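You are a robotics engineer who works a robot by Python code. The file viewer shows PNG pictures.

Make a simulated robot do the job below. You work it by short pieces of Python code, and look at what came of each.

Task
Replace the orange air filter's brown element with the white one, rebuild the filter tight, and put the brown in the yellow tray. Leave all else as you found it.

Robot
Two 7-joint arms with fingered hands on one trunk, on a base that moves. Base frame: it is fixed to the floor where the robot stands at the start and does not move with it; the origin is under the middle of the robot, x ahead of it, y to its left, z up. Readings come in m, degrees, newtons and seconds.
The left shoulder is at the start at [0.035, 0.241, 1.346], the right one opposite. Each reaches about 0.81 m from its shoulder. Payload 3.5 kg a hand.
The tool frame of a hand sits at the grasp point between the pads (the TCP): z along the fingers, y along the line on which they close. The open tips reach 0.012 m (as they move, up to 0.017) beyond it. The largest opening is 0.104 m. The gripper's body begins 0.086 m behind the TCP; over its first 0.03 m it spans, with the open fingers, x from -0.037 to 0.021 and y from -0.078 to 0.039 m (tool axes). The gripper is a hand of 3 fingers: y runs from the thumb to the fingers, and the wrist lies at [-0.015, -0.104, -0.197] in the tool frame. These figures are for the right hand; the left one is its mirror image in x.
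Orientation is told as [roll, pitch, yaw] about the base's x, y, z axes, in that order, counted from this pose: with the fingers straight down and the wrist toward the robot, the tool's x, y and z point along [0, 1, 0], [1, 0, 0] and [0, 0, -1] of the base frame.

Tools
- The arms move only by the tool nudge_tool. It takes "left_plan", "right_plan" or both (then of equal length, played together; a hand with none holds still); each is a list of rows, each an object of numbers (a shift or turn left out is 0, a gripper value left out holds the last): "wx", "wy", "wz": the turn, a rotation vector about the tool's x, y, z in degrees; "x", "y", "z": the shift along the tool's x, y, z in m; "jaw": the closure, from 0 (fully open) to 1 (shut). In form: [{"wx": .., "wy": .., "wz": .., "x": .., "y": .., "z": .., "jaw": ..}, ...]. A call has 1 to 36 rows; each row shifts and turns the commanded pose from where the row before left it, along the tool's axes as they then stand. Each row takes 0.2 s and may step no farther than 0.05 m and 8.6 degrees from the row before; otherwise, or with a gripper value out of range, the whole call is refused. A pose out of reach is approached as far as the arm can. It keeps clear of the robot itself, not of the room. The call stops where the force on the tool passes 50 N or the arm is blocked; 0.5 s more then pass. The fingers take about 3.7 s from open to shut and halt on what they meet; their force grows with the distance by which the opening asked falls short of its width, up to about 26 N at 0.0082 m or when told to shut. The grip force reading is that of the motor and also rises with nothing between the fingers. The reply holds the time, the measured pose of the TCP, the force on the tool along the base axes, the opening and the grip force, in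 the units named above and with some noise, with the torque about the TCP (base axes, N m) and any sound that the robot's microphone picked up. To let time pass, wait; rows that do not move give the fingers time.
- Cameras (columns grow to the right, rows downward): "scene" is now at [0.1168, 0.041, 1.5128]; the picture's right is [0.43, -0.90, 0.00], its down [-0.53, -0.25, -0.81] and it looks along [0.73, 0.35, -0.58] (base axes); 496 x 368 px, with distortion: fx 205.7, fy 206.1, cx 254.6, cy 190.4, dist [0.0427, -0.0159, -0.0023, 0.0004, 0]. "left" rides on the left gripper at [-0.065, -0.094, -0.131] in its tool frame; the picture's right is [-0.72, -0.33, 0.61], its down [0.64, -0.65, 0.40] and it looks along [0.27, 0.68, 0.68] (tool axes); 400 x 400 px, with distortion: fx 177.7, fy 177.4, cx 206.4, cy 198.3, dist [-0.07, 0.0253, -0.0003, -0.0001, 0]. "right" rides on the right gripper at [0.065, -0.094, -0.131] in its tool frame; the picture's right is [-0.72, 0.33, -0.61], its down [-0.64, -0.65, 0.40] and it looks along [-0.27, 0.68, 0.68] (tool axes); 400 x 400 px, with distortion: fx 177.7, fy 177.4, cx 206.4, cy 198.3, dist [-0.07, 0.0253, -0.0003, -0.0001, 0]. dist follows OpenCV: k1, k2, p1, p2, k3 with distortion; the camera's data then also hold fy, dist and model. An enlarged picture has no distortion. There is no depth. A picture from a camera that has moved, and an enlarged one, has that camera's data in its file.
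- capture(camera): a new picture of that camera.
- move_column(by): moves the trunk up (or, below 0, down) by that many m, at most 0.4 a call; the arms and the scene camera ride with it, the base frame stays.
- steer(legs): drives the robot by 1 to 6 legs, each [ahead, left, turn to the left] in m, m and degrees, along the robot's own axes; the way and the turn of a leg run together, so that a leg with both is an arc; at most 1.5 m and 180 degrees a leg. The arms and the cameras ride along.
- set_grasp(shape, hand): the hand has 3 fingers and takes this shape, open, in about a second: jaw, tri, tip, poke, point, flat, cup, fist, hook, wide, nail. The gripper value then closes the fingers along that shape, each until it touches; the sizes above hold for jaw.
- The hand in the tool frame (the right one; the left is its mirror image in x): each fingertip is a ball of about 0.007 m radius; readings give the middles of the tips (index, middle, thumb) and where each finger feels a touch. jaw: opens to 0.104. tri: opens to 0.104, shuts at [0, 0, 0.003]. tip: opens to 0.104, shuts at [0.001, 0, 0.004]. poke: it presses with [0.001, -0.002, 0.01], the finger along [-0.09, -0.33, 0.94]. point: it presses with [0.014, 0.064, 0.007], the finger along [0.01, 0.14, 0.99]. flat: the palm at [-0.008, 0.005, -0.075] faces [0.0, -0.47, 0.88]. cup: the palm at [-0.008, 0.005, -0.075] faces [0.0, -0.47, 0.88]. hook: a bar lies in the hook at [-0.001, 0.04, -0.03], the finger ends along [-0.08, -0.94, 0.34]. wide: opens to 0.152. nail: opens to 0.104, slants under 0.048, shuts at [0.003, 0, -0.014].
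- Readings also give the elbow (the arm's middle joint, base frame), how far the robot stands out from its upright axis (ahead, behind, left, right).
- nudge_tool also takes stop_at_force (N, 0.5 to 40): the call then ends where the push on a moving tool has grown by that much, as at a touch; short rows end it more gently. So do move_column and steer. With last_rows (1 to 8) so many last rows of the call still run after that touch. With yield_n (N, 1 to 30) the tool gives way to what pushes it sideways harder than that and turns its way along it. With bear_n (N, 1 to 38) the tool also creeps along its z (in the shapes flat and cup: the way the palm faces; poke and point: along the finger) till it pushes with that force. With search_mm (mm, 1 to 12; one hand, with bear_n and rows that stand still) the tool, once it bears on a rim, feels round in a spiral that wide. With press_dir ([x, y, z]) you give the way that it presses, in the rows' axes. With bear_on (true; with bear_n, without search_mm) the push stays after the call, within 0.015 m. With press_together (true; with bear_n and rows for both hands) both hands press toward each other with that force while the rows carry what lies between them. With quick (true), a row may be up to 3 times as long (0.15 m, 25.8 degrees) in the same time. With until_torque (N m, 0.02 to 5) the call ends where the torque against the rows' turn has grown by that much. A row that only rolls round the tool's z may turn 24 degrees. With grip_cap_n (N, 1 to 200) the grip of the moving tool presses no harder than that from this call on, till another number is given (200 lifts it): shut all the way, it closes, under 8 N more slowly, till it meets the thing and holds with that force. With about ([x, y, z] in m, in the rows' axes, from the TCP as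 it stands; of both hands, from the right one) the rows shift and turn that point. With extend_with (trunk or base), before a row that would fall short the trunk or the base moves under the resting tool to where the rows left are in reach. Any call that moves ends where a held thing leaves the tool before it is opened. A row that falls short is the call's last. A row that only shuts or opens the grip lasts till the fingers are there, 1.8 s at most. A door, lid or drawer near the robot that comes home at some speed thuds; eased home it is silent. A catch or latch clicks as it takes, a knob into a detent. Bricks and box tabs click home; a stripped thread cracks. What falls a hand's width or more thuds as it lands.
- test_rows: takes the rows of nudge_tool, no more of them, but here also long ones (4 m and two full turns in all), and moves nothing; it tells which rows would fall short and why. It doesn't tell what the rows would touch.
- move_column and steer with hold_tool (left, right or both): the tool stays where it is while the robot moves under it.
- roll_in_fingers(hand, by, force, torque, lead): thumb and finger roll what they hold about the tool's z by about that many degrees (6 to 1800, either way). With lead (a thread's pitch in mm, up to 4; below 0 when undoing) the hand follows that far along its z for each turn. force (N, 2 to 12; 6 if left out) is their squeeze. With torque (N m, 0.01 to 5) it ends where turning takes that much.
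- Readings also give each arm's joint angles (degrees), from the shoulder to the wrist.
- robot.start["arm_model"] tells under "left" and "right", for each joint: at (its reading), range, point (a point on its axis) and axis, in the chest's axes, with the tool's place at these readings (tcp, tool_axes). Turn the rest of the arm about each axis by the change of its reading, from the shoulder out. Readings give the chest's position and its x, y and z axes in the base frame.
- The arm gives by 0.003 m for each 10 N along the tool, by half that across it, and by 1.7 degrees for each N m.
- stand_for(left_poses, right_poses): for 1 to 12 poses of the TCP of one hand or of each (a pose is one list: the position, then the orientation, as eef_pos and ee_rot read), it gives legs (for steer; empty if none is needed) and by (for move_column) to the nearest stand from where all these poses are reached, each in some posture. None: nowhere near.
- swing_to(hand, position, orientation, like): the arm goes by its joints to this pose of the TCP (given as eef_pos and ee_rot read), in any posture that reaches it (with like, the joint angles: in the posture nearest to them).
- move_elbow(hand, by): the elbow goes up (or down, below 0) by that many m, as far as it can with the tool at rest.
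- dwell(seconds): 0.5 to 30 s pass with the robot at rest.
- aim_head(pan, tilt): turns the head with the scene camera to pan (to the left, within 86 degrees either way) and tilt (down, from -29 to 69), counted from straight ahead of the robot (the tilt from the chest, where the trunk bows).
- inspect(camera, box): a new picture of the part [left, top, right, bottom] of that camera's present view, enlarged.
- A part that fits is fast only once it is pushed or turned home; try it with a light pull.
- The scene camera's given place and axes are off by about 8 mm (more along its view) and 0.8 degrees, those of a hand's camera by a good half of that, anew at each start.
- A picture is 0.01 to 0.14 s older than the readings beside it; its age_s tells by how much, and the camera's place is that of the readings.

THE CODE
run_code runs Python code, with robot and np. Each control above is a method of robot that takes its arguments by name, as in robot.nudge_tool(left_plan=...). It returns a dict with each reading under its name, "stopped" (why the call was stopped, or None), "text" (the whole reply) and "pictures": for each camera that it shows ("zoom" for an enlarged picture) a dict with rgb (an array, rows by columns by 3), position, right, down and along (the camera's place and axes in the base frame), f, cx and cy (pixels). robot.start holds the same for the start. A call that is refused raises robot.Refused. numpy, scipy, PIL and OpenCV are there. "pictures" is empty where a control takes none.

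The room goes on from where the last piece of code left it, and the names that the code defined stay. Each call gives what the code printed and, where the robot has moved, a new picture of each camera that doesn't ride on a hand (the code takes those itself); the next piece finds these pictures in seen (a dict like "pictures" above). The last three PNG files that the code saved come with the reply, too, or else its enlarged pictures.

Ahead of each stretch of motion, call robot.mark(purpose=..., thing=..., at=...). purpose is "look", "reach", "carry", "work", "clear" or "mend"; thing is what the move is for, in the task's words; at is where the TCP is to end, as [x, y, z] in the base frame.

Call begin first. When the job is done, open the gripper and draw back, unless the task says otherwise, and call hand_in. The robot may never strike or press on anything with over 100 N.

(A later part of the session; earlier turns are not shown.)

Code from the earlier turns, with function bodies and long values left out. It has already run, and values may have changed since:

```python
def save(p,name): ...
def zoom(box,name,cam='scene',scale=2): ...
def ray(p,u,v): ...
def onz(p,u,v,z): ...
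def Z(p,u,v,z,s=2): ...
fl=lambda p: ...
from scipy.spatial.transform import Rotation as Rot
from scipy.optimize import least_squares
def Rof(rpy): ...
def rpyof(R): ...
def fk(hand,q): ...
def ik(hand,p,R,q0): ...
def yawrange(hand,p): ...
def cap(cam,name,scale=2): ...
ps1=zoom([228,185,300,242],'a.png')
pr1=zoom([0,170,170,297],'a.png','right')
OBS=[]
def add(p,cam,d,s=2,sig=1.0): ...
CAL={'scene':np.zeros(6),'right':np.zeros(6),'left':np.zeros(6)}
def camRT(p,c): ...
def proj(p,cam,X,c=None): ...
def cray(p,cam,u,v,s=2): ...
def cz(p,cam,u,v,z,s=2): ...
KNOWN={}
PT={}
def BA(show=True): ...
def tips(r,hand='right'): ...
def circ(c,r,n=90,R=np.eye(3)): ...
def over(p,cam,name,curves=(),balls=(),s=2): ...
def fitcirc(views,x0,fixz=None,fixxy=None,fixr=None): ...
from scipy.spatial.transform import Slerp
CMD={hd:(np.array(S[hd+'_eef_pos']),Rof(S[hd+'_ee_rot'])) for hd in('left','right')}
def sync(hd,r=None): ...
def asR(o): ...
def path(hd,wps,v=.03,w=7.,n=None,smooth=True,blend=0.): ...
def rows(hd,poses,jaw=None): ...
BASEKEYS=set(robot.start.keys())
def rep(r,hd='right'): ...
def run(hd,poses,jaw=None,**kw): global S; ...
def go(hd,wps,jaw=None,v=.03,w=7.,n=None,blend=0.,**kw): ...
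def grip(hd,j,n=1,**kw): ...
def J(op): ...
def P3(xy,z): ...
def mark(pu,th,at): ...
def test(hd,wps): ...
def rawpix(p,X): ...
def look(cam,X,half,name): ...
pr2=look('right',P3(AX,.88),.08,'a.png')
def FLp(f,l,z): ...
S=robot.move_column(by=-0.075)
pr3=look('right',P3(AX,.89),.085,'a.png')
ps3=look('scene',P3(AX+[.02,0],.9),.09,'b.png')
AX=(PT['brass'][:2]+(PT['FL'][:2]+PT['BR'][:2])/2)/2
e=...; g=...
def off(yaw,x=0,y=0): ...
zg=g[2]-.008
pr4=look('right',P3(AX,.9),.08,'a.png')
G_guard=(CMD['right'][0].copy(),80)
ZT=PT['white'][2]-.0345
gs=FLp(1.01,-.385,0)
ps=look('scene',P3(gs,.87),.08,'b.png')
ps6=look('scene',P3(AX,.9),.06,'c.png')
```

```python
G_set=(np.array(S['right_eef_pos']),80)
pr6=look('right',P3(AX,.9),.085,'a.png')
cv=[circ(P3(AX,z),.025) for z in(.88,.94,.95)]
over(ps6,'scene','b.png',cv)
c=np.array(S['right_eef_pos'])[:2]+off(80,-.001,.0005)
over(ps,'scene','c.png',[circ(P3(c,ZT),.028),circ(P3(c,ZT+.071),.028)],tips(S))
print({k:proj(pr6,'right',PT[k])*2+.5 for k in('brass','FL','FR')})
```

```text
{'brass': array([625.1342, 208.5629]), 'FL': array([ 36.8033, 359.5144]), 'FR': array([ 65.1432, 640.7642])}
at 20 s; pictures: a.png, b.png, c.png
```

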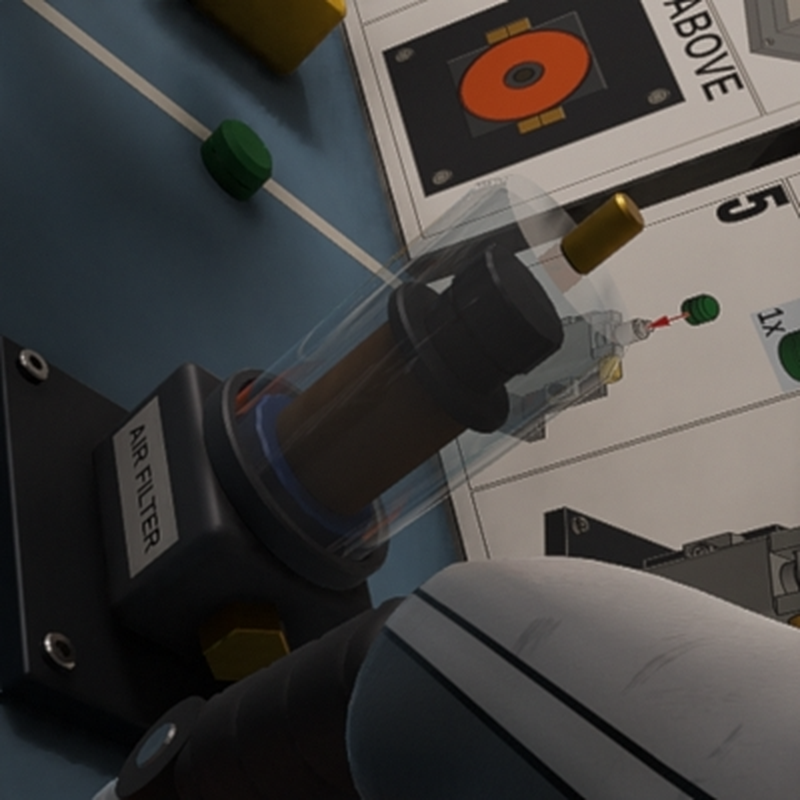

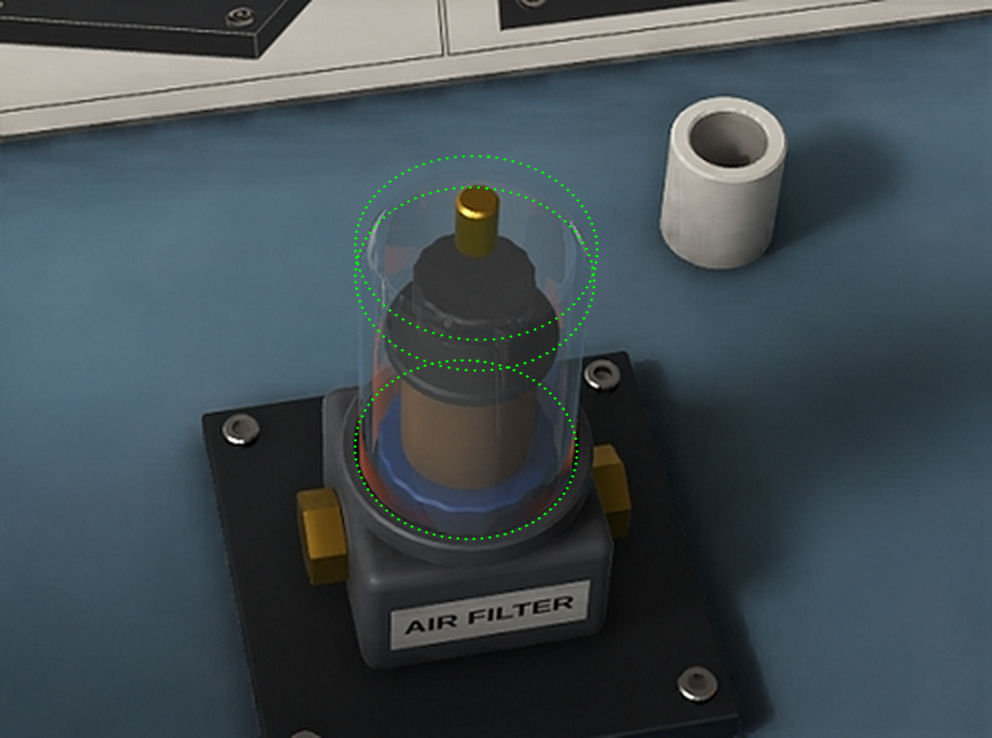

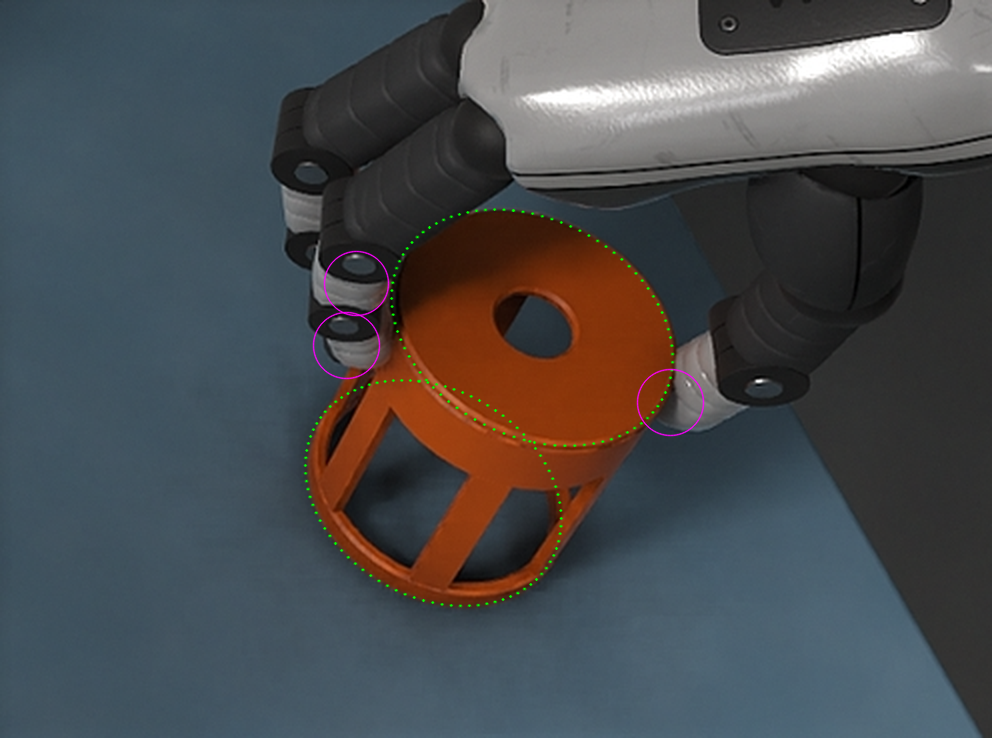

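```python
add(pr6,'right',dict(brass=(629,209),FL=(33,364),FR=(59,650)),sig=1.5)
add(ps6,'scene',dict(brass=(478,201),BL=(241,428),BR=(602,372),FR=(698,682),white=(728,139)))
BA();AX=(PT['brass'][:2]+(PT['FL'][:2]+PT['BR'][:2])/2)/2;print(AX)
CMD['right']=(CMD['right'][0],Rof([0,0,80]))
mark('clear','orange guard of the air filter',P3(gs,.93))
grip('right',J(.072))
mark('reach','clear bowl of the air filter',P3(AX,.935))
go('right',[(P3(gs,.93),80),(P3(gs*.7+P3(AX,0)*.3,.995),45),(P3(AX,.995),-15),(P3(AX,.96),-30),(P3(AX,.935),-30)],v=.025,w=8.2,blend=.8)
pr7=look('right',P3(AX,.89),.085,'a.png');ps7=look('scene',P3(gs,.87),.08,'b.png')
print({k:proj(pr7,'right',PT[k])*2+.5 for k in('brass','FL','FR','BL','BR','white')})
```

```text
BL [1.1642 0.2223 0.8362] [0.0032 0.0008 0.0049]
BR [1.1908 0.135  0.8395] [0.0007 0.0003 0.0028]
FL [1.076  0.1934 0.8379] [0.0003 0.0004 0.0026]
FR [1.1046 0.1066 0.8377] [0.0003 0.0003 0.0026]
bc [1.3481 0.0331 0.8261] [0.0036 0.0009 0.0049]
brass [1.1325 0.1637 0.9648] [0.0004 0.0004 0.0025]
cb [1.3443 0.0702 0.8481] [0.0031 0.0005 0.0042]
gr [1.3493 0.1234 0.8848] [0.0034 0.0006 0.0042]
white [1.2544 0.1088 0.8604] [0.0013 0.0004 0.0031]
{'scene': array([ 0.007 ,  0.0049,  0.0105,  0.0107,  0.0004, -0.0042]), 'right': array([ 0.0016,  0.0013, -0.009 , -0.0028,  0.0041, -0.0002]), 'left': array([-0.,  0.,  0.,  0.,  0., -0.])} rms 0.7488802976722133
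[1.1329 0.1639]
t 21.5 stop None | eef_pos=[1.0796, -0.0585, 0.8874] ee_rot=[0.0, 0.0, 80.0] force=[0.4, 0.4, -0.5] ft_torque=[0.04, 0.0, -0.01] opening=0.0721 grip_force=0.1
    ['left_mean force: [-0.1, -0.05, -0.08]', 'right_mean force: [0.08, -0.14, 0.18]', "right joints allow a turn about the tool's z of: [150.0, -160.0]"]
t 25.6 stop None | eef_pos=[1.1324, 0.1629, 0.9355] ee_rot=[-0.2, 0.1, -30.1] force=[-0.1, 0.1, 0.2] ft_torque=[-0.01, 0.02, 0.02] opening=0.0728 grip_force=0.0
    ["right joints allow a turn about the tool's z of: [20.0, -190.0]"]
{'brass': array([624.904 , 273.4142]), 'FL': array([173.5908, 672.4818]), 'FR': array([487.3735, 531.8714]), 'BL': array([ 92.1757, 281.1449]), 'BR': array([404.3152, 240.4617]), 'white': array([499.3358,  64.8924])}
at 26 s; pictures: scene, a.png, b.png
```

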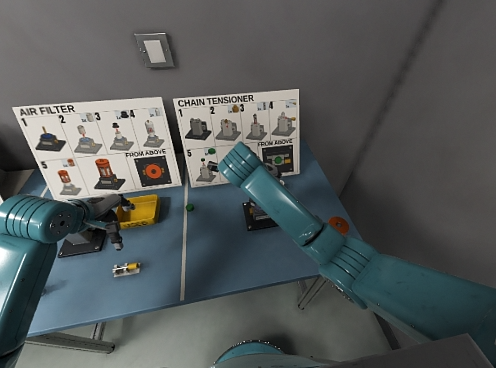

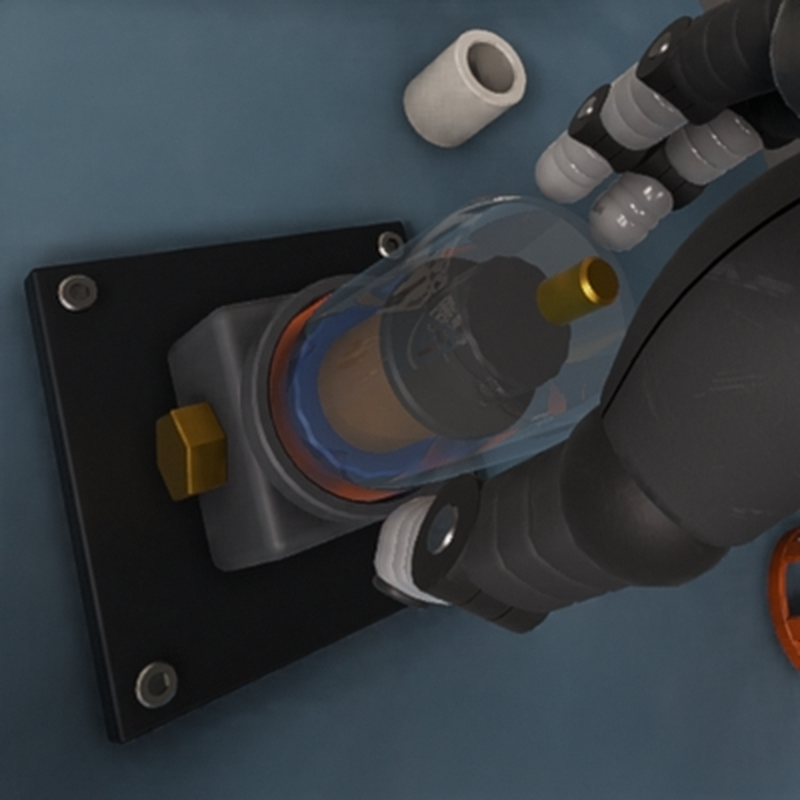

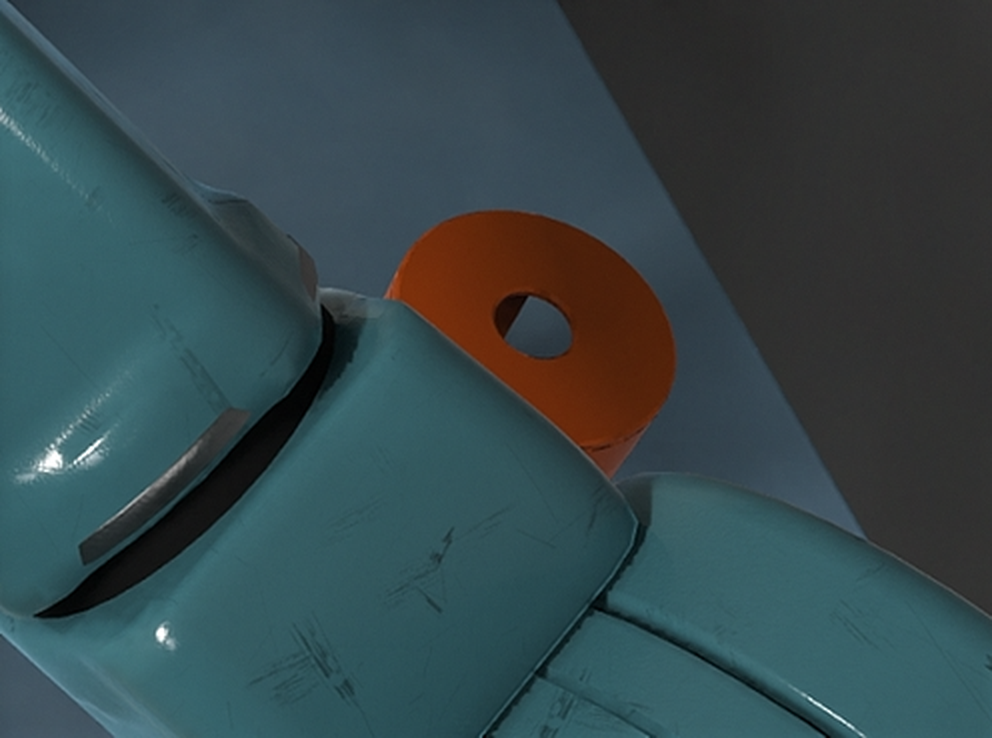

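```python
add(pr7,'right',dict(brass=(599,280),FL=(156,684),BL=(77,293),BR=(391,243),white=(491,67)))
BA();AX2=(PT['brass'][:2]+(PT['FL'][:2]+PT['BR'][:2])/2)/2;print(AX2)
print(pr7['age_s'])
pr7b=look('right',P3(AX,.89),.085,'a.png');print(pr7['position'],pr7b['position'],pr7['cx'],pr7b['cx'],pr7['cy'],pr7b['cy'])
over(pr7b,'right','a.png',[circ(P3(AX2,.9648),.004)],tips(S))
for p in (pr1,pr2,pr3,pr4,pr6,pr7):print({k:v for k,v in p.items() if k!='rgb'})
```

```text
BL [1.1626 0.2246 0.8346] [0.0007 0.0003 0.0027]
BR [1.1924 0.1369 0.8342] [0.0004 0.0002 0.0026]
FL [1.0755 0.1955 0.8344] [0.0002 0.0002 0.0025]
FR [1.1046 0.1079 0.8349] [0.0003 0.0002 0.0025]
bc [1.3498 0.0345 0.822 ] [0.0035 0.0008 0.0047]
brass [1.1334 0.166  0.962 ] [0.0002 0.0002 0.0024]
cb [1.3457 0.0717 0.8446] [0.0029 0.0005 0.004 ]
gr [1.3518 0.1255 0.8802] [0.0033 0.0005 0.0041]
white [1.2563 0.1104 0.8557] [0.0006 0.0003 0.0026]
{'scene': array([ 0.0052,  0.004 ,  0.0081,  0.0074, -0.0002, -0.0063]), 'right': array([ 0.0029,  0.0003, -0.0072, -0.0036, -0.004 , -0.0008]), 'left': array([-0., -0.,  0., -0.,  0.,  0.])} rms 1.0045497176980875
big 30 right FR [ 2.9406 -1.5534]
big 44 right FL [-2.7507  1.2578]
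big 45 right FR [-3.4809  1.8032]
[1.1337 0.1661]
0.126
[1.0838 0.2664 1.0654] [1.0838 0.2664 1.0654] 274.7 274.7 82.7 82.7
{'position': array([1.0762, 0.0993, 1.1693]), 'right': array([ 0.5241, -0.5906,  0.6135]), 'down': array([-0.4343, -0.805 , -0.4041]), 'along': array([ 0.7326, -0.0547, -0.6784]), 'f': 394.6, 'cx': 481.0, 'cy': 117.9, 'age_s': 0.128}
{'position': array([1.0537, 0.088 , 1.1694]), 'right': array([0.7656, 0.195 , 0.6132]), 'down': array([ 0.5154, -0.7562, -0.4031]), 'along': array([ 0.385 ,  0.6246, -0.6794]), 'f': 663.5, 'cx': 442.2, 'cy': -36.3, 'age_s': 0.133}
{'position': array([1.0549, 0.0883, 1.0953]), 'right': array([0.764 , 0.1956, 0.6149]), 'down': array([ 0.5179, -0.7541, -0.4037]), 'along': array([ 0.3847,  0.6269, -0.6775]), 'f': 489.0, 'cx': 319.5, 'cy': 45.9, 'age_s': 0.113}
{'position': array([1.0519, 0.0847, 1.0754]), 'right': array([0.7651, 0.1957, 0.6135]), 'down': array([ 0.5165, -0.7555, -0.403 ]), 'along': array([ 0.3847,  0.6252, -0.6791]), 'f': 481.3, 'cx': 275.0, 'cy': 70.0, 'age_s': 0.112}
{'position': array([ 0.9985, -0.1406,  1.0199]), 'right': array([0.7652, 0.1964, 0.6132]), 'down': array([ 0.5164, -0.756 , -0.4022]), 'along': array([ 0.3846,  0.6244, -0.6799]), 'f': 723.8, 'cx': -3.3, 'cy': 458.3, 'age_s': 0.125}
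{'position': array([1.0838, 0.2664, 1.0654]), 'right': array([-0.0761, -0.7861,  0.6134]), 'down': array([-0.887 , -0.2277, -0.4017]), 'along': array([ 0.4554, -0.5747, -0.6799]), 'f': 452.6, 'cx': 274.7, 'cy': 82.7, 'age_s': 0.126}
at 26 s; pictures: a.png
```

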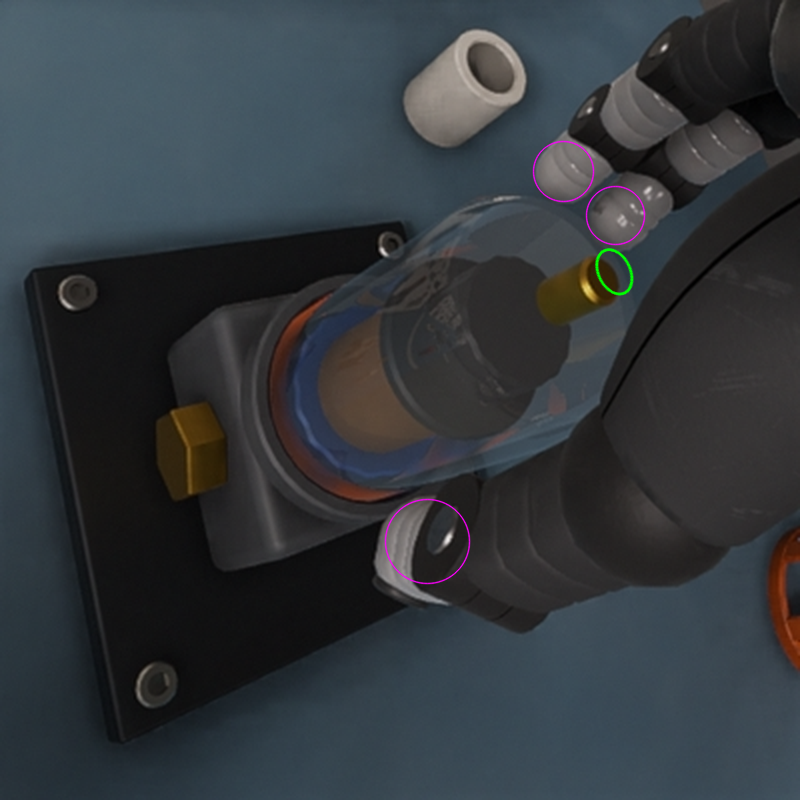

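```python
def BA(show=True):
    names=sorted({o[2] for o in OBS if o[2] not in KNOWN}); cams=list(CAL)
    key=lambda o:(o[1],)+tuple(np.round(o[0]['position'],4))
    ks=sorted({key(o) for o in OBS});N=18+3*len(names)
    x0=np.r_[np.concatenate([CAL[c] for c in cams]),np.concatenate([PT.get(n,[1.12,.16,.85]) for n in names]),np.zeros(6*len(ks))]
    idx=[(cams.index(o[1]),names.index(o[2]) if o[2] not in KNOWN else -1,ks.index(key(o))) for o in OBS]
    ci,ni,ki=np.array(idx).T
    Rm=np.array([np.array([o[0]['right'],o[0]['down'],o[0]['along']]).T for o in OBS]);Tm=np.array([o[0]['position'] for o in OBS])
    ff=np.array([o[0]['f'] for o in OBS]);cc=np.array([[o[0]['cx'],o[0]['cy']] for o in OBS]);uv=np.array([o[3:5] for o in OBS]);sg=np.array([o[5] for o in OBS])
    KX=np.array([KNOWN.get(o[2],np.zeros(3)) for o in OBS])
    def res(x):
        c=x[:18].reshape(3,6)[ci]+x[N:].reshape(-1,6)[ki];X=np.where(ni[:,None]>=0,x[18:N].reshape(-1,3)[ni],KX)
        y=np.einsum('ni,nij->nj',X-Tm,Rm)-c[:,:3];y=Rot.from_rotvec(c[:,3:]).inv().apply(y)
        e=(cc+ff[:,None]*y[:,:2]/y[:,2:]-uv)/(.6*sg[:,None])
        pri=(x[:18].reshape(3,6)/np.array([.004,.004,.007,.008,.008,.008])/np.array([[1],[.6],[.6]])).ravel()
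        return np.r_[e.ravel(),pri,(x[N:].reshape(-1,6)/np.array([.0006]*3+[.0015]*3)).ravel()]
    s=least_squares(res,x0,x_scale=0.01)
    cov=np.sqrt(np.diag(np.linalg.pinv(s.jac.T@s.jac)))
    for i,c in enumerate(cams):CAL[c]=s.x[6*i:6*i+6]
    for i,n in enumerate(names):
        PT[n]=s.x[18+3*i:21+3*i]
        if show:print(n,PT[n],cov[18+3*i:21+3*i])
    print(CAL,'rms',np.sqrt(np.mean(s.fun[:2*len(OBS)]**2)))
    if show:print(s.x[N:].reshape(-1,6)*1000)
    for i,o in enumerate(OBS):
        if np.abs(s.fun[2*i:2*i+2]).max()>3:print('big',i,o[1],o[2],s.fun[2*i:2*i+2])
BA();AX=(PT['brass'][:2]+(PT['FL'][:2]+PT['BR'][:2]+PT['FR'][:2]+PT['BL'][:2])/4)/2;print(AX)
assert np.linalg.norm(AX-[1.1337,.166])<.002
zb=PT['brass'][2]-.028
go('right',[(P3(AX,zb),-30)],jaw=J(.05),n=2,grip_cap_n=200)
grip('right',1)
def roll(hd,deg,step=20,jaw=None,**kw):
    "deg>0: anticlockwise from above"
    n=int(np.ceil(abs(deg)/step));p,R=CMD[hd]
    return run(hd,[(p,R@Rot.from_rotvec([0,0,-deg*(i+1)/n],degrees=True).as_matrix()) for i in range(n)],jaw,**kw)
pr8=look('right',P3(AX,.93),.05,'a.png')
mark('work','clear bowl of the air filter',P3(AX,zb))
roll('right',100,8,until_torque=1.2)
pr9=look('right',P3(AX,.93),.05,'b.png');ps9=look('scene',P3(AX,.9),.06,'c.png')
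```

```text
BL [1.1626 0.2249 0.8322] [0.0008 0.0006 0.003 ]
BR [1.1922 0.137  0.8316] [0.0006 0.0005 0.0029]
FL [1.0754 0.1959 0.8316] [0.0006 0.0006 0.0027]
FR [1.1044 0.1081 0.8315] [0.0005 0.0005 0.0027]
bc [1.3474 0.0348 0.8218] [0.0032 0.001  0.0045]
brass [1.1336 0.1664 0.9593] [0.0005 0.0005 0.0026]
cb [1.3453 0.0721 0.8426] [0.0028 0.0008 0.0042]
gr [1.3501 0.1256 0.8796] [0.0031 0.0008 0.0041]
white [1.2554 0.1107 0.8544] [0.0008 0.0006 0.0029]
{'scene': array([ 0.0052,  0.0051,  0.0082,  0.0068, -0.0009, -0.0052]), 'right': array([ 0.0013,  0.0005, -0.0055, -0.007 , -0.0039,  0.001 ]), 'left': array([ 0.,  0., -0., -0., -0., -0.])} rms 0.37359081406105904
[[-0.2339  0.2258  0.1742 -0.3299 -0.7758  0.279 ]
 [-0.7463  0.2528 -0.2694 -0.5621 -0.8285 -0.1164]
 [ 0.5425 -0.1216  0.7989  1.5724  0.4534 -0.9405]
 [ 0.3492  0.09   -0.1288 -0.5013  0.3134  0.0489]
 [-0.1926 -0.2151 -0.6266 -0.4312  0.145   0.6596]
 [ 0.3639 -0.2034 -0.0603 -0.4285  0.3083  0.1632]
 [-0.0005 -0.0361 -0.006   0.2926  0.0103 -0.0342]
 [ 0.0939 -0.0332 -0.0183  0.2426  0.121  -0.2993]
 [ 0.0058  0.1001  0.1666  0.0009 -0.3075 -0.1115]
 [ 0.0187  0.0839 -0.0822 -0.2979  0.145   0.2606]]
[1.1336 0.1664]
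t 26.5 stop None | eef_pos=[1.1325, 0.1649, 0.9308] ee_rot=[0.0, 0.1, -30.0] force=[-0.3, 0.4, 0.1] ft_torque=[0.05, 0.02, -0.02] opening=0.0552 grip_force=3.8
    ["right joints allow a turn about the tool's z of: [20.0, -190.0]"]
t 27.8 stop None | eef_pos=[1.1324, 0.1646, 0.9304] ee_rot=[0.0, 0.1, -30.0] force=[0.2, -0.6, 0.2] ft_torque=[0.04, 0.06, 0.02] opening=0.0388 grip_force=20.2
    ['left_mean force: [0.02, 0.37, 0.02]', 'right_mean force: [0.41, -0.1, 0.06]', 'right_touch: [[0.005, 0.0242, 0.0036], [-0.0088, 0.0225, 0.0036], [0.0007, -0.0241, 0.0034]]', "right joints allow a turn about the tool's z of: [20.0, -190.0]"]
t 30.8 stop None | eef_pos=[1.1345, 0.1642, 0.9312] ee_rot=[-0.3, -0.2, 70.0] force=[5.9, -0.2, -1.2] ft_torque=[0.01, -0.01, -0.05] opening=0.0374 grip_force=26.0
    ['right_touch: [[0.0063, 0.0253, 0.0041], [-0.0091, 0.0234, 0.0031], [-0.0003, -0.023, 0.0028]]', "right joints allow a turn about the tool's z of: [120.0, -90.0]"]
at 31 s; pictures: scene, a.png, b.png, c.png
```

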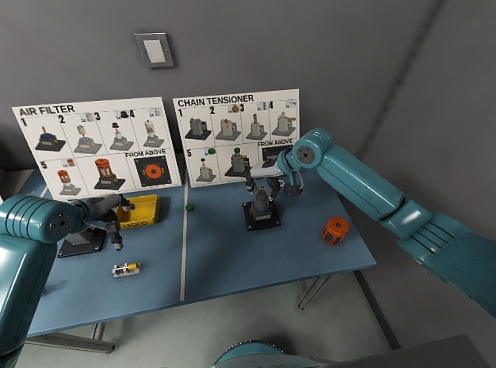

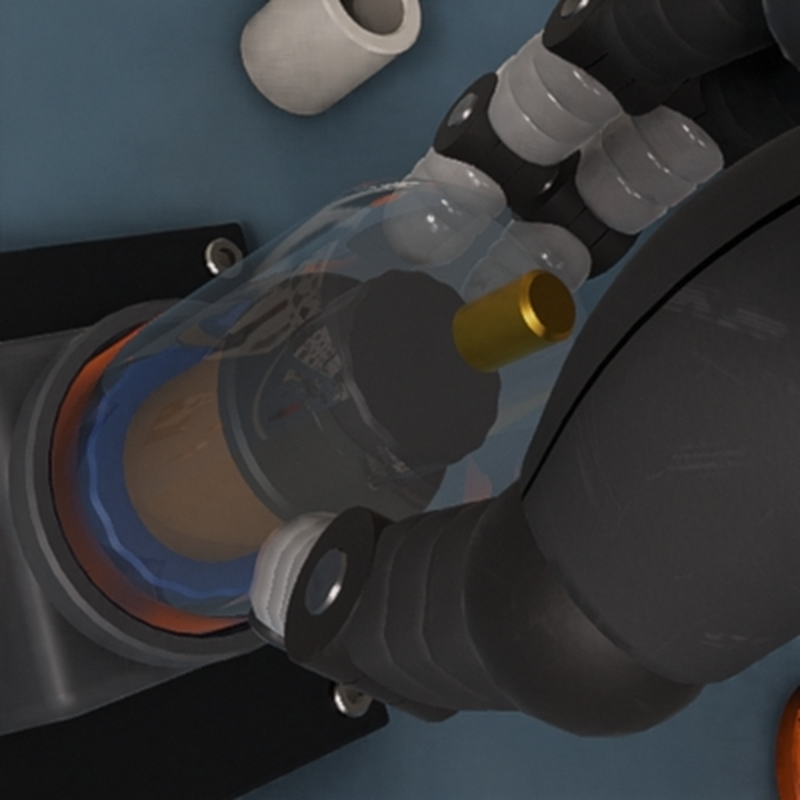

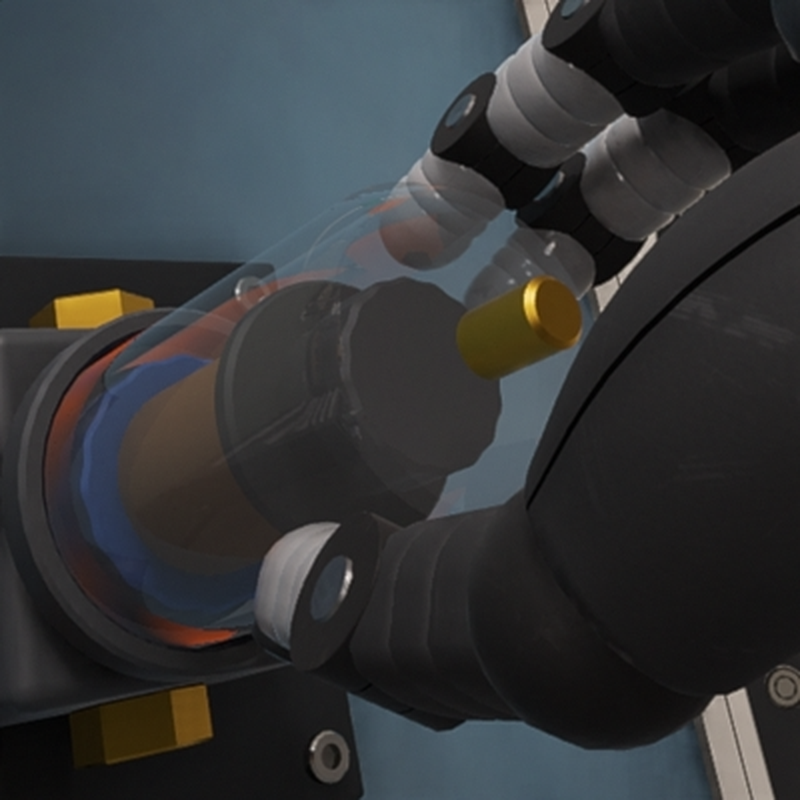

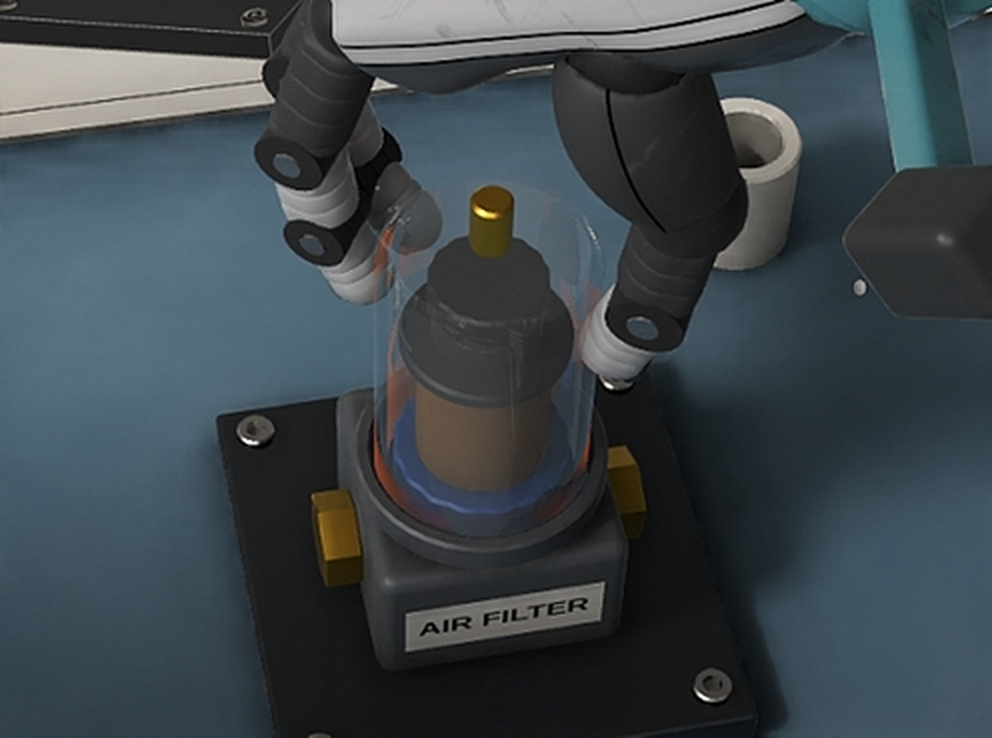

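```python
CMD['right']=(CMD['right'][0]+[-.0005,-.0011,0],CMD['right'][1])
def run(hd,poses,jaw=None,**kw):
    global S
    S=robot.nudge_tool(**{hd+'_plan':rows(hd,poses,jaw)},**kw)
    if S['stopped'] and "row's line" in S['stopped']:
        m=np.array(S[hd+'_eef_pos']);Rm=Rot.from_matrix(Rof(S[hd+'_ee_rot']));best=None;pp=[CMD[hd]]+list(poses)
        for (a,A),(b,B) in zip(pp[:-1],pp[1:]):
            sl=Slerp([0,1],Rot.from_matrix([A,B]))
            for t in np.linspace(0,1,31):
                q=a+(b-a)*t;Q=sl(t);e=np.sum((q-m)**2)+((Q*Rm.inv()).magnitude()*.2)**2
                if best is None or e<best[0]:best=(e,q,Q.as_matrix())
        CMD[hd]=best[1:]
    elif S['stopped'] or 'bear_n' in kw or 'yield_n' in kw:sync(hd)
    else:CMD[hd]=poses[-1]
    rep(S,hd);print('    cmd',CMD[hd][0],rpyof(CMD[hd][1]).round(1));return S
def rep(r,hd='right'):
    print('t',r['clock'],'stop',r['stopped'],'|',*[f"{k}={r[hd+'_'+k]}" for k in('eef_pos','ee_rot','force','ft_torque','opening','grip_force')])
    oth='left' if hd=='right' else 'right'
    ex=[l for l in r['text'].split('\n') if l.split(':')[0] not in BASEKEYS and not l.startswith((oth,'stopped')) and 'joints allow' not in l]
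    if ex:print('   ',ex)
def screw(hd,deg,dz,step=20,jaw=None,to=None,hold=0,**kw):
    "turn about the filter axis; deg>0 anticlockwise; to: end xy"
    n=int(np.ceil(abs(deg)/step));p,R=CMD[hd];c=P3(AX,0);ps=[]
    for i in range(n):
        t=(i+1)/n;Q=Rot.from_euler('z',deg*t,degrees=True).as_matrix()
        q=c+Q@(p-c) if to is None else p+(P3(to,p[2])-p)*t
        ps.append((q+[0,0,dz*t],Q@R))
    return run(hd,ps+[ps[-1]]*hold,jaw,**kw)
try: screw('right',80,.002,hold=2)
except robot.Refused as e:
    print('refused',e);screw('right',80,.002,step=8.5,hold=2)
ps10=look('scene',P3(AX,.9),.06,'c.png')
```

```text
t 32.2 stop None | eef_pos=[1.1363, 0.1678, 0.9316] ee_rot=[-0.4, -0.1, 150.0] force=[4.6, 3.4, -3.2] ft_torque=[-0.02, -0.05, -0.03] opening=0.0366 grip_force=26.4
    ['right_mean force: [5.57, 2.88, -3.2]', 'right_touch: [[0.0055, 0.0238, 0.0041], [-0.0088, 0.0224, 0.0049], [0.0011, -0.024, 0.0037]]']
    cmd [1.1346 0.1658 0.9333] [  0.   0. 150.]
at 32 s; pictures: scene, c.png
```

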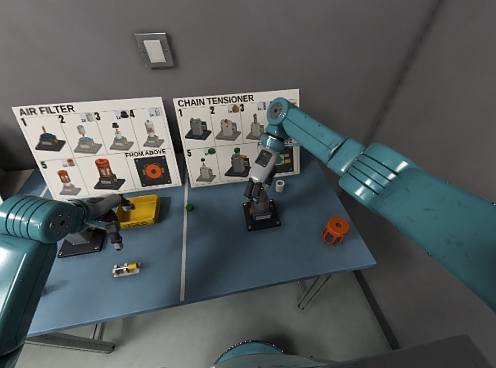

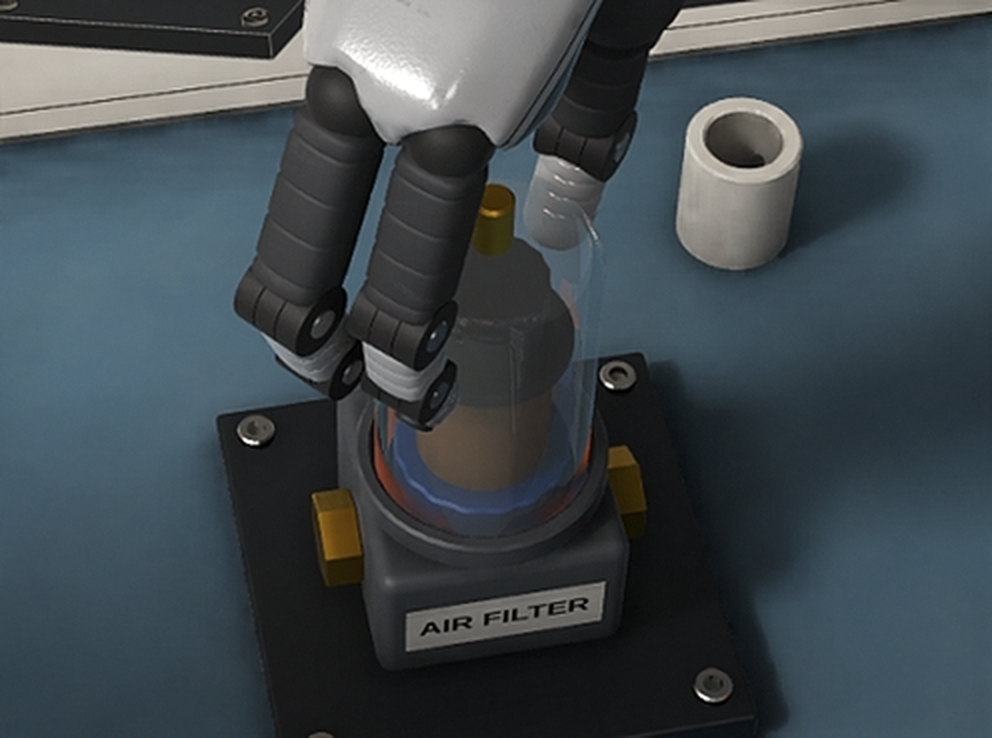

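```python
pr10=look('right',P3(AX,.89),.085,'a.png')
print({k:proj(pr10,'right',PT[k])*2+.5 for k in('brass','FL','FR','BL','BR','white')})
pr10b=look('right',P3(AX,.93),.05,'b.png')
for p in(pr8,pr9,pr10b):print(p['f'],p['cx'],p['cy'])
```

```text
{'brass': array([612.457 , 284.4016]), 'FL': array([394.9278, 249.4832]), 'FR': array([ 83.9845, 295.8395]), 'BL': array([482.0806, 541.2459]), 'BR': array([162.3173, 688.4323]), 'white': array([  -9.6157, 1164.9193])}
662.4 218.6 72.6
676.2 219.2 74.1
669.0 224.7 71.4
at 32 s; pictures: a.png, b.png
```

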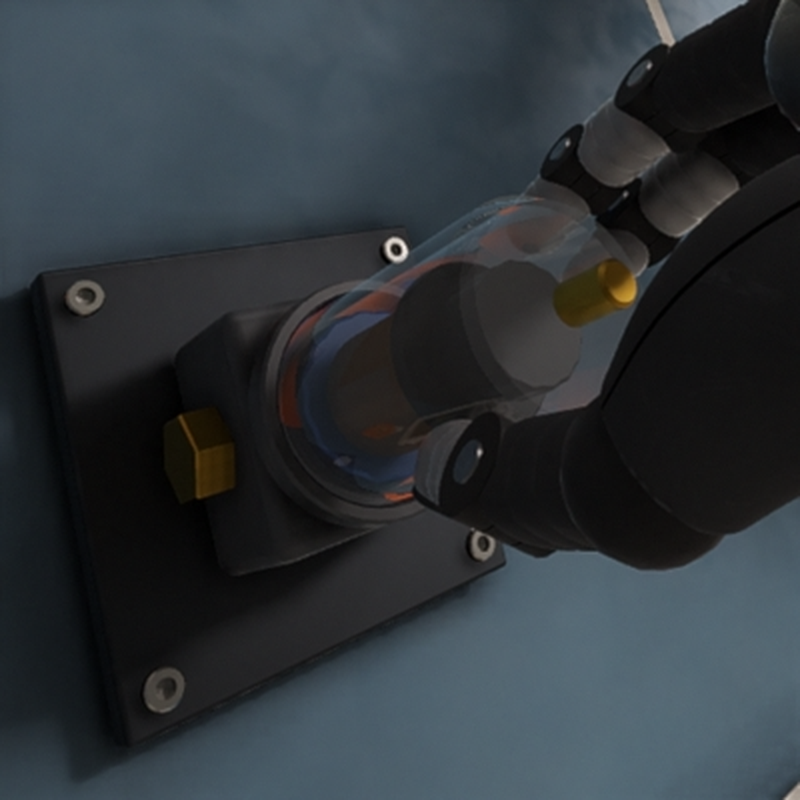

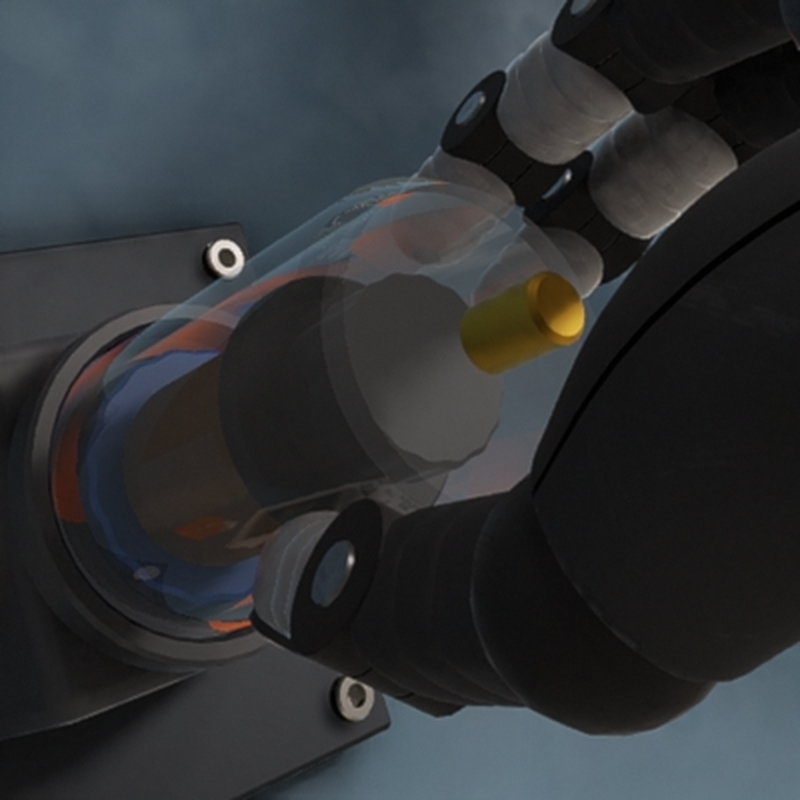

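```python
add(pr10,'right',dict(FL=(395,249),FR=(85,297),BL=(481,543),BR=(164,690)))
BA(False);AX=(PT['FL'][:2]+PT['BR'][:2]+PT['FR'][:2]+PT['BL'][:2])/4;print(AX,PT['brass'],PT['white'])
def rows(hd,poses,jaw=None):
    p,R=CMD[hd];out=[]
    for i,(q,Q) in enumerate(poses):
        d=R.T@(q-p);w=Rot.from_matrix(R.T@Q).as_rotvec(degrees=True)
        row={k:round(float(x),6) for k,x in zip(('x','y','z','wx','wy','wz'),np.r_[d,w]) if abs(x)>2e-6}
        j=jaw[i] if isinstance(jaw,list) else jaw
        if j is not None:row['jaw']=float(j)
        if not row:row={'z':0.}
        out.append(row);p,R=q,Q
    return out
TOFF=[.0012,0.]
def onax(yaw,z): return (P3(AX+off(yaw,*TOFF),z),Rof([0,0,yaw]))
def arc(y0,y1,z0,z1,step=22.5):
    n=int(np.ceil(abs(y1-y0)/step));return [onax(y0+(y1-y0)*t,z0+(z1-z0)*t) for t in np.linspace(0,1,n+1)[1:]]
def yawnow(hd='right'): return rpyof(CMD[hd][1])[2]
def regrip(y0,z0,op,cap):
    a=arc(yawnow(),y0,CMD['right'][0][2],z0)
    return run('right',[CMD['right']]+a+[a[-1]],[J(op)]*(1+len(a))+[1],grip_cap_n=cap)
def turn(y1,z1,step=22.5,hold=2,**kw):
    a=arc(yawnow(),y1,CMD['right'][0][2],z1,step);return run('right',a+[a[-1]]*hold,**kw)
mark('work','clear bowl of the air filter',P3(AX,zb+.004))
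regrip(-30,zb+.001,.062,14)
turn(150,zb+.0045)
ps11=look('scene',P3(AX,.9),.06,'c.png');pr11=look('right',P3(AX,.91),.06,'b.png')
```

```text
{'scene': array([ 0.005 ,  0.005 ,  0.0084,  0.0065, -0.0007, -0.0058]), 'right': array([ 0.0013,  0.0004, -0.0055, -0.007 , -0.0039,  0.001 ]), 'left': array([ 0.,  0., -0.,  0.,  0., -0.])} rms 0.3830584634960204
[1.1337 0.1666] [1.1336 0.1665 0.9592] [1.2555 0.1108 0.8543]
t 37.8 stop None | eef_pos=[1.134, 0.1669, 0.933] ee_rot=[-0.1, 0.1, -30.2] force=[2.0, -0.6, 1.0] ft_torque=[-0.01, -0.02, 0.02] opening=0.0409 grip_force=14.0
    ['right_touch: [[0.0054, 0.0244, 0.0038], [-0.0103, 0.0232, 0.0041], [-0.001, -0.0241, 0.0032]]']
    cmd [1.1343 0.1676 0.9323] [  0.   0. -30.]
t 40.0 stop None | eef_pos=[1.1352, 0.1658, 0.9336] ee_rot=[-0.2, -0.3, 150.0] force=[2.7, 0.6, -4.3] ft_torque=[-0.06, -0.11, 0.0] opening=0.0395 grip_force=13.4
    ['right_mean force: [3.27, -0.48, -4.51]', 'right_touch: [[0.0052, 0.0233, 0.0038], [-0.0114, 0.0225, 0.0042], [-0.0006, -0.0246, 0.0028]]']
    cmd [1.1331 0.1655 0.9358] [  0.   0. 150.]
at 40 s; pictures: scene, c.png, b.png
```

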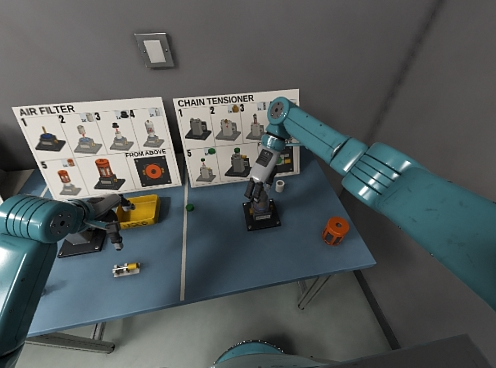

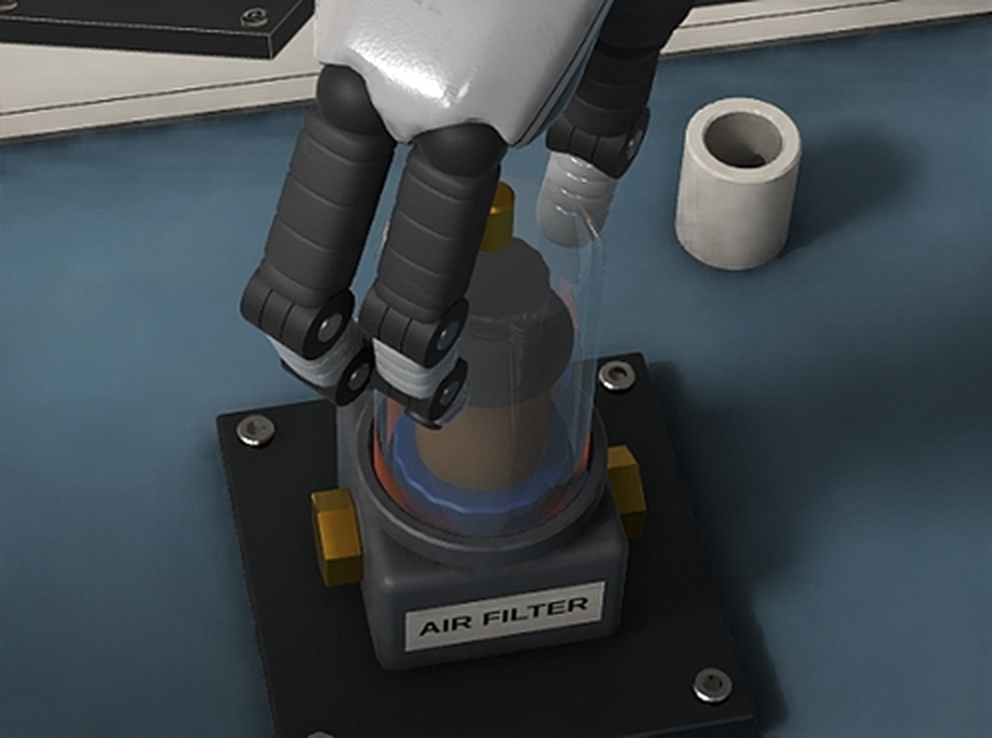

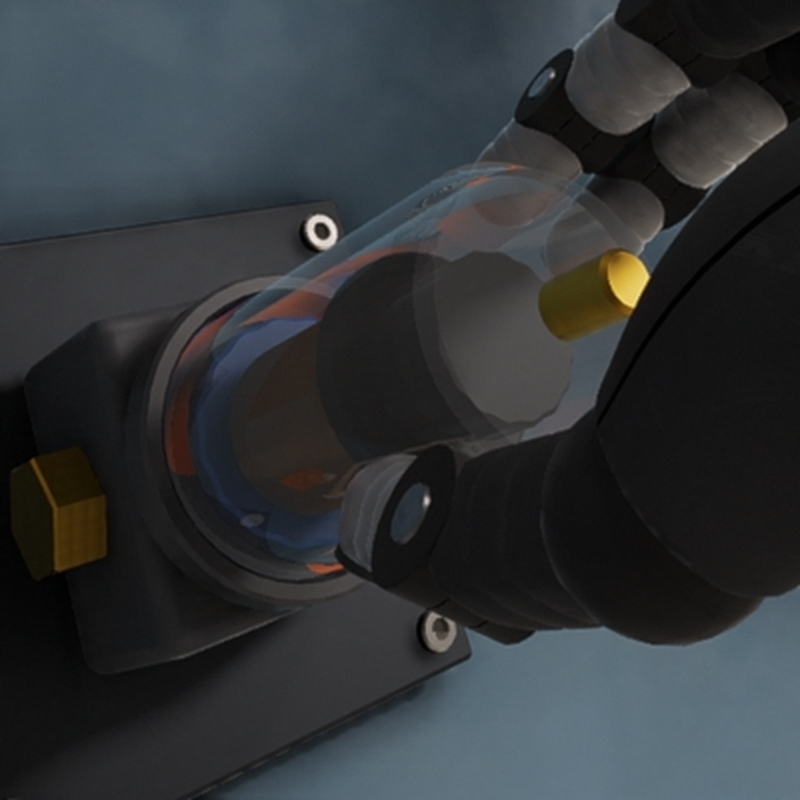

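```python
AXV=AX.copy();AX=AX+[.0009,-.0002]
tot=360
for k in range(2,5):
    regrip(-30,zb+.001*k,.060,14)
    if S['stopped']:break
    turn(150,zb+.001*k+.0035);tot+=180
    if S['stopped'] or S['right_mean force'][2]>-2.2:break
print(tot)
ps11=look('scene',P3(AX,.9),.06,'c.png');pr11=look('right',P3(AX,.91),.06,'b.png')
```

```text
t 45.5 stop None | eef_pos=[1.1358, 0.1672, 0.9334] ee_rot=[-0.1, -0.1, -29.9] force=[2.5, 0.9, 0.1] ft_torque=[-0.01, -0.05, 0.0] opening=0.0401 grip_force=14.2
    ['right_touch: [[0.0052, 0.0216, 0.0041], [-0.0097, 0.0229, 0.0039], [0.0008, -0.0244, 0.0028]]']
    cmd [1.1352 0.1674 0.9333] [  0.   0. -30.]
t 47.9 stop None | eef_pos=[1.1337, 0.1646, 0.9343] ee_rot=[0.1, -0.4, 150.2] force=[-3.0, 1.2, -5.8] ft_torque=[-0.04, 0.03, -0.06] opening=0.0404 grip_force=13.8
    ['right_mean force: [-2.7, 1.04, -5.19]', 'right_touch: [[0.0053, 0.0238, 0.0044], [-0.0095, 0.0217, 0.0044], [-0.0009, -0.0255, 0.0028]]']
    cmd [1.134  0.1653 0.9368] [  0.   0. 150.]
t 53.2 stop None | eef_pos=[1.1356, 0.1666, 0.9342] ee_rot=[-0.1, 0.1, -30.0] force=[1.1, 0.1, -0.9] ft_torque=[0.02, 0.0, 0.02] opening=0.0415 grip_force=13.4
    ['right_touch: [[0.0044, 0.0226, 0.0047], [-0.0101, 0.0222, 0.0042], [-0.0002, -0.0247, 0.003]]']
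    cmd [1.1352 0.1674 0.9343] [  0.   0. -30.]
t 55.3 stop None | eef_pos=[1.1331, 0.1661, 0.935] ee_rot=[0.1, -0.3, 150.1] force=[-2.6, 2.3, -4.6] ft_torque=[0.03, 0.0, -0.02] opening=0.0397 grip_force=13.9
    ['right_mean force: [-1.35, 0.08, -3.48]', 'right_touch: [[0.0052, 0.0227, 0.0043], [-0.0103, 0.0231, 0.0042], [-0.0011, -0.0249, 0.003]]']
    cmd [1.134  0.1653 0.9378] [  0.   0. 150.]
t 60.4 stop None | eef_pos=[1.1353, 0.167, 0.9353] ee_rot=[0.1, 0.0, -29.9] force=[0.9, -0.1, -0.1] ft_torque=[-0.03, -0.04, -0.02] opening=0.0415 grip_force=14.1
    ['right_touch: [[0.0044, 0.0233, 0.0038], [-0.0099, 0.0222, 0.0041], [-0.0002, -0.0255, 0.0027]]']
    cmd [1.1352 0.1674 0.9353] [  0.   0. -30.]
t 62.6 stop None | eef_pos=[1.1337, 0.1656, 0.935] ee_rot=[-0.1, -0.1, 150.2] force=[-1.3, 0.5, -1.4] ft_torque=[0.0, 0.03, 0.0] opening=0.0408 grip_force=13.9
    ['right_mean force: [-1.84, -0.44, -2.11]', 'right_touch: [[0.0053, 0.0229, 0.0038], [-0.0099, 0.0228, 0.004], [-0.0009, -0.0236, 0.0027]]']
    cmd [1.134  0.1653 0.9388] [  0.   0. 150.]
900
at 63 s; pictures: scene, c.png, b.png
```

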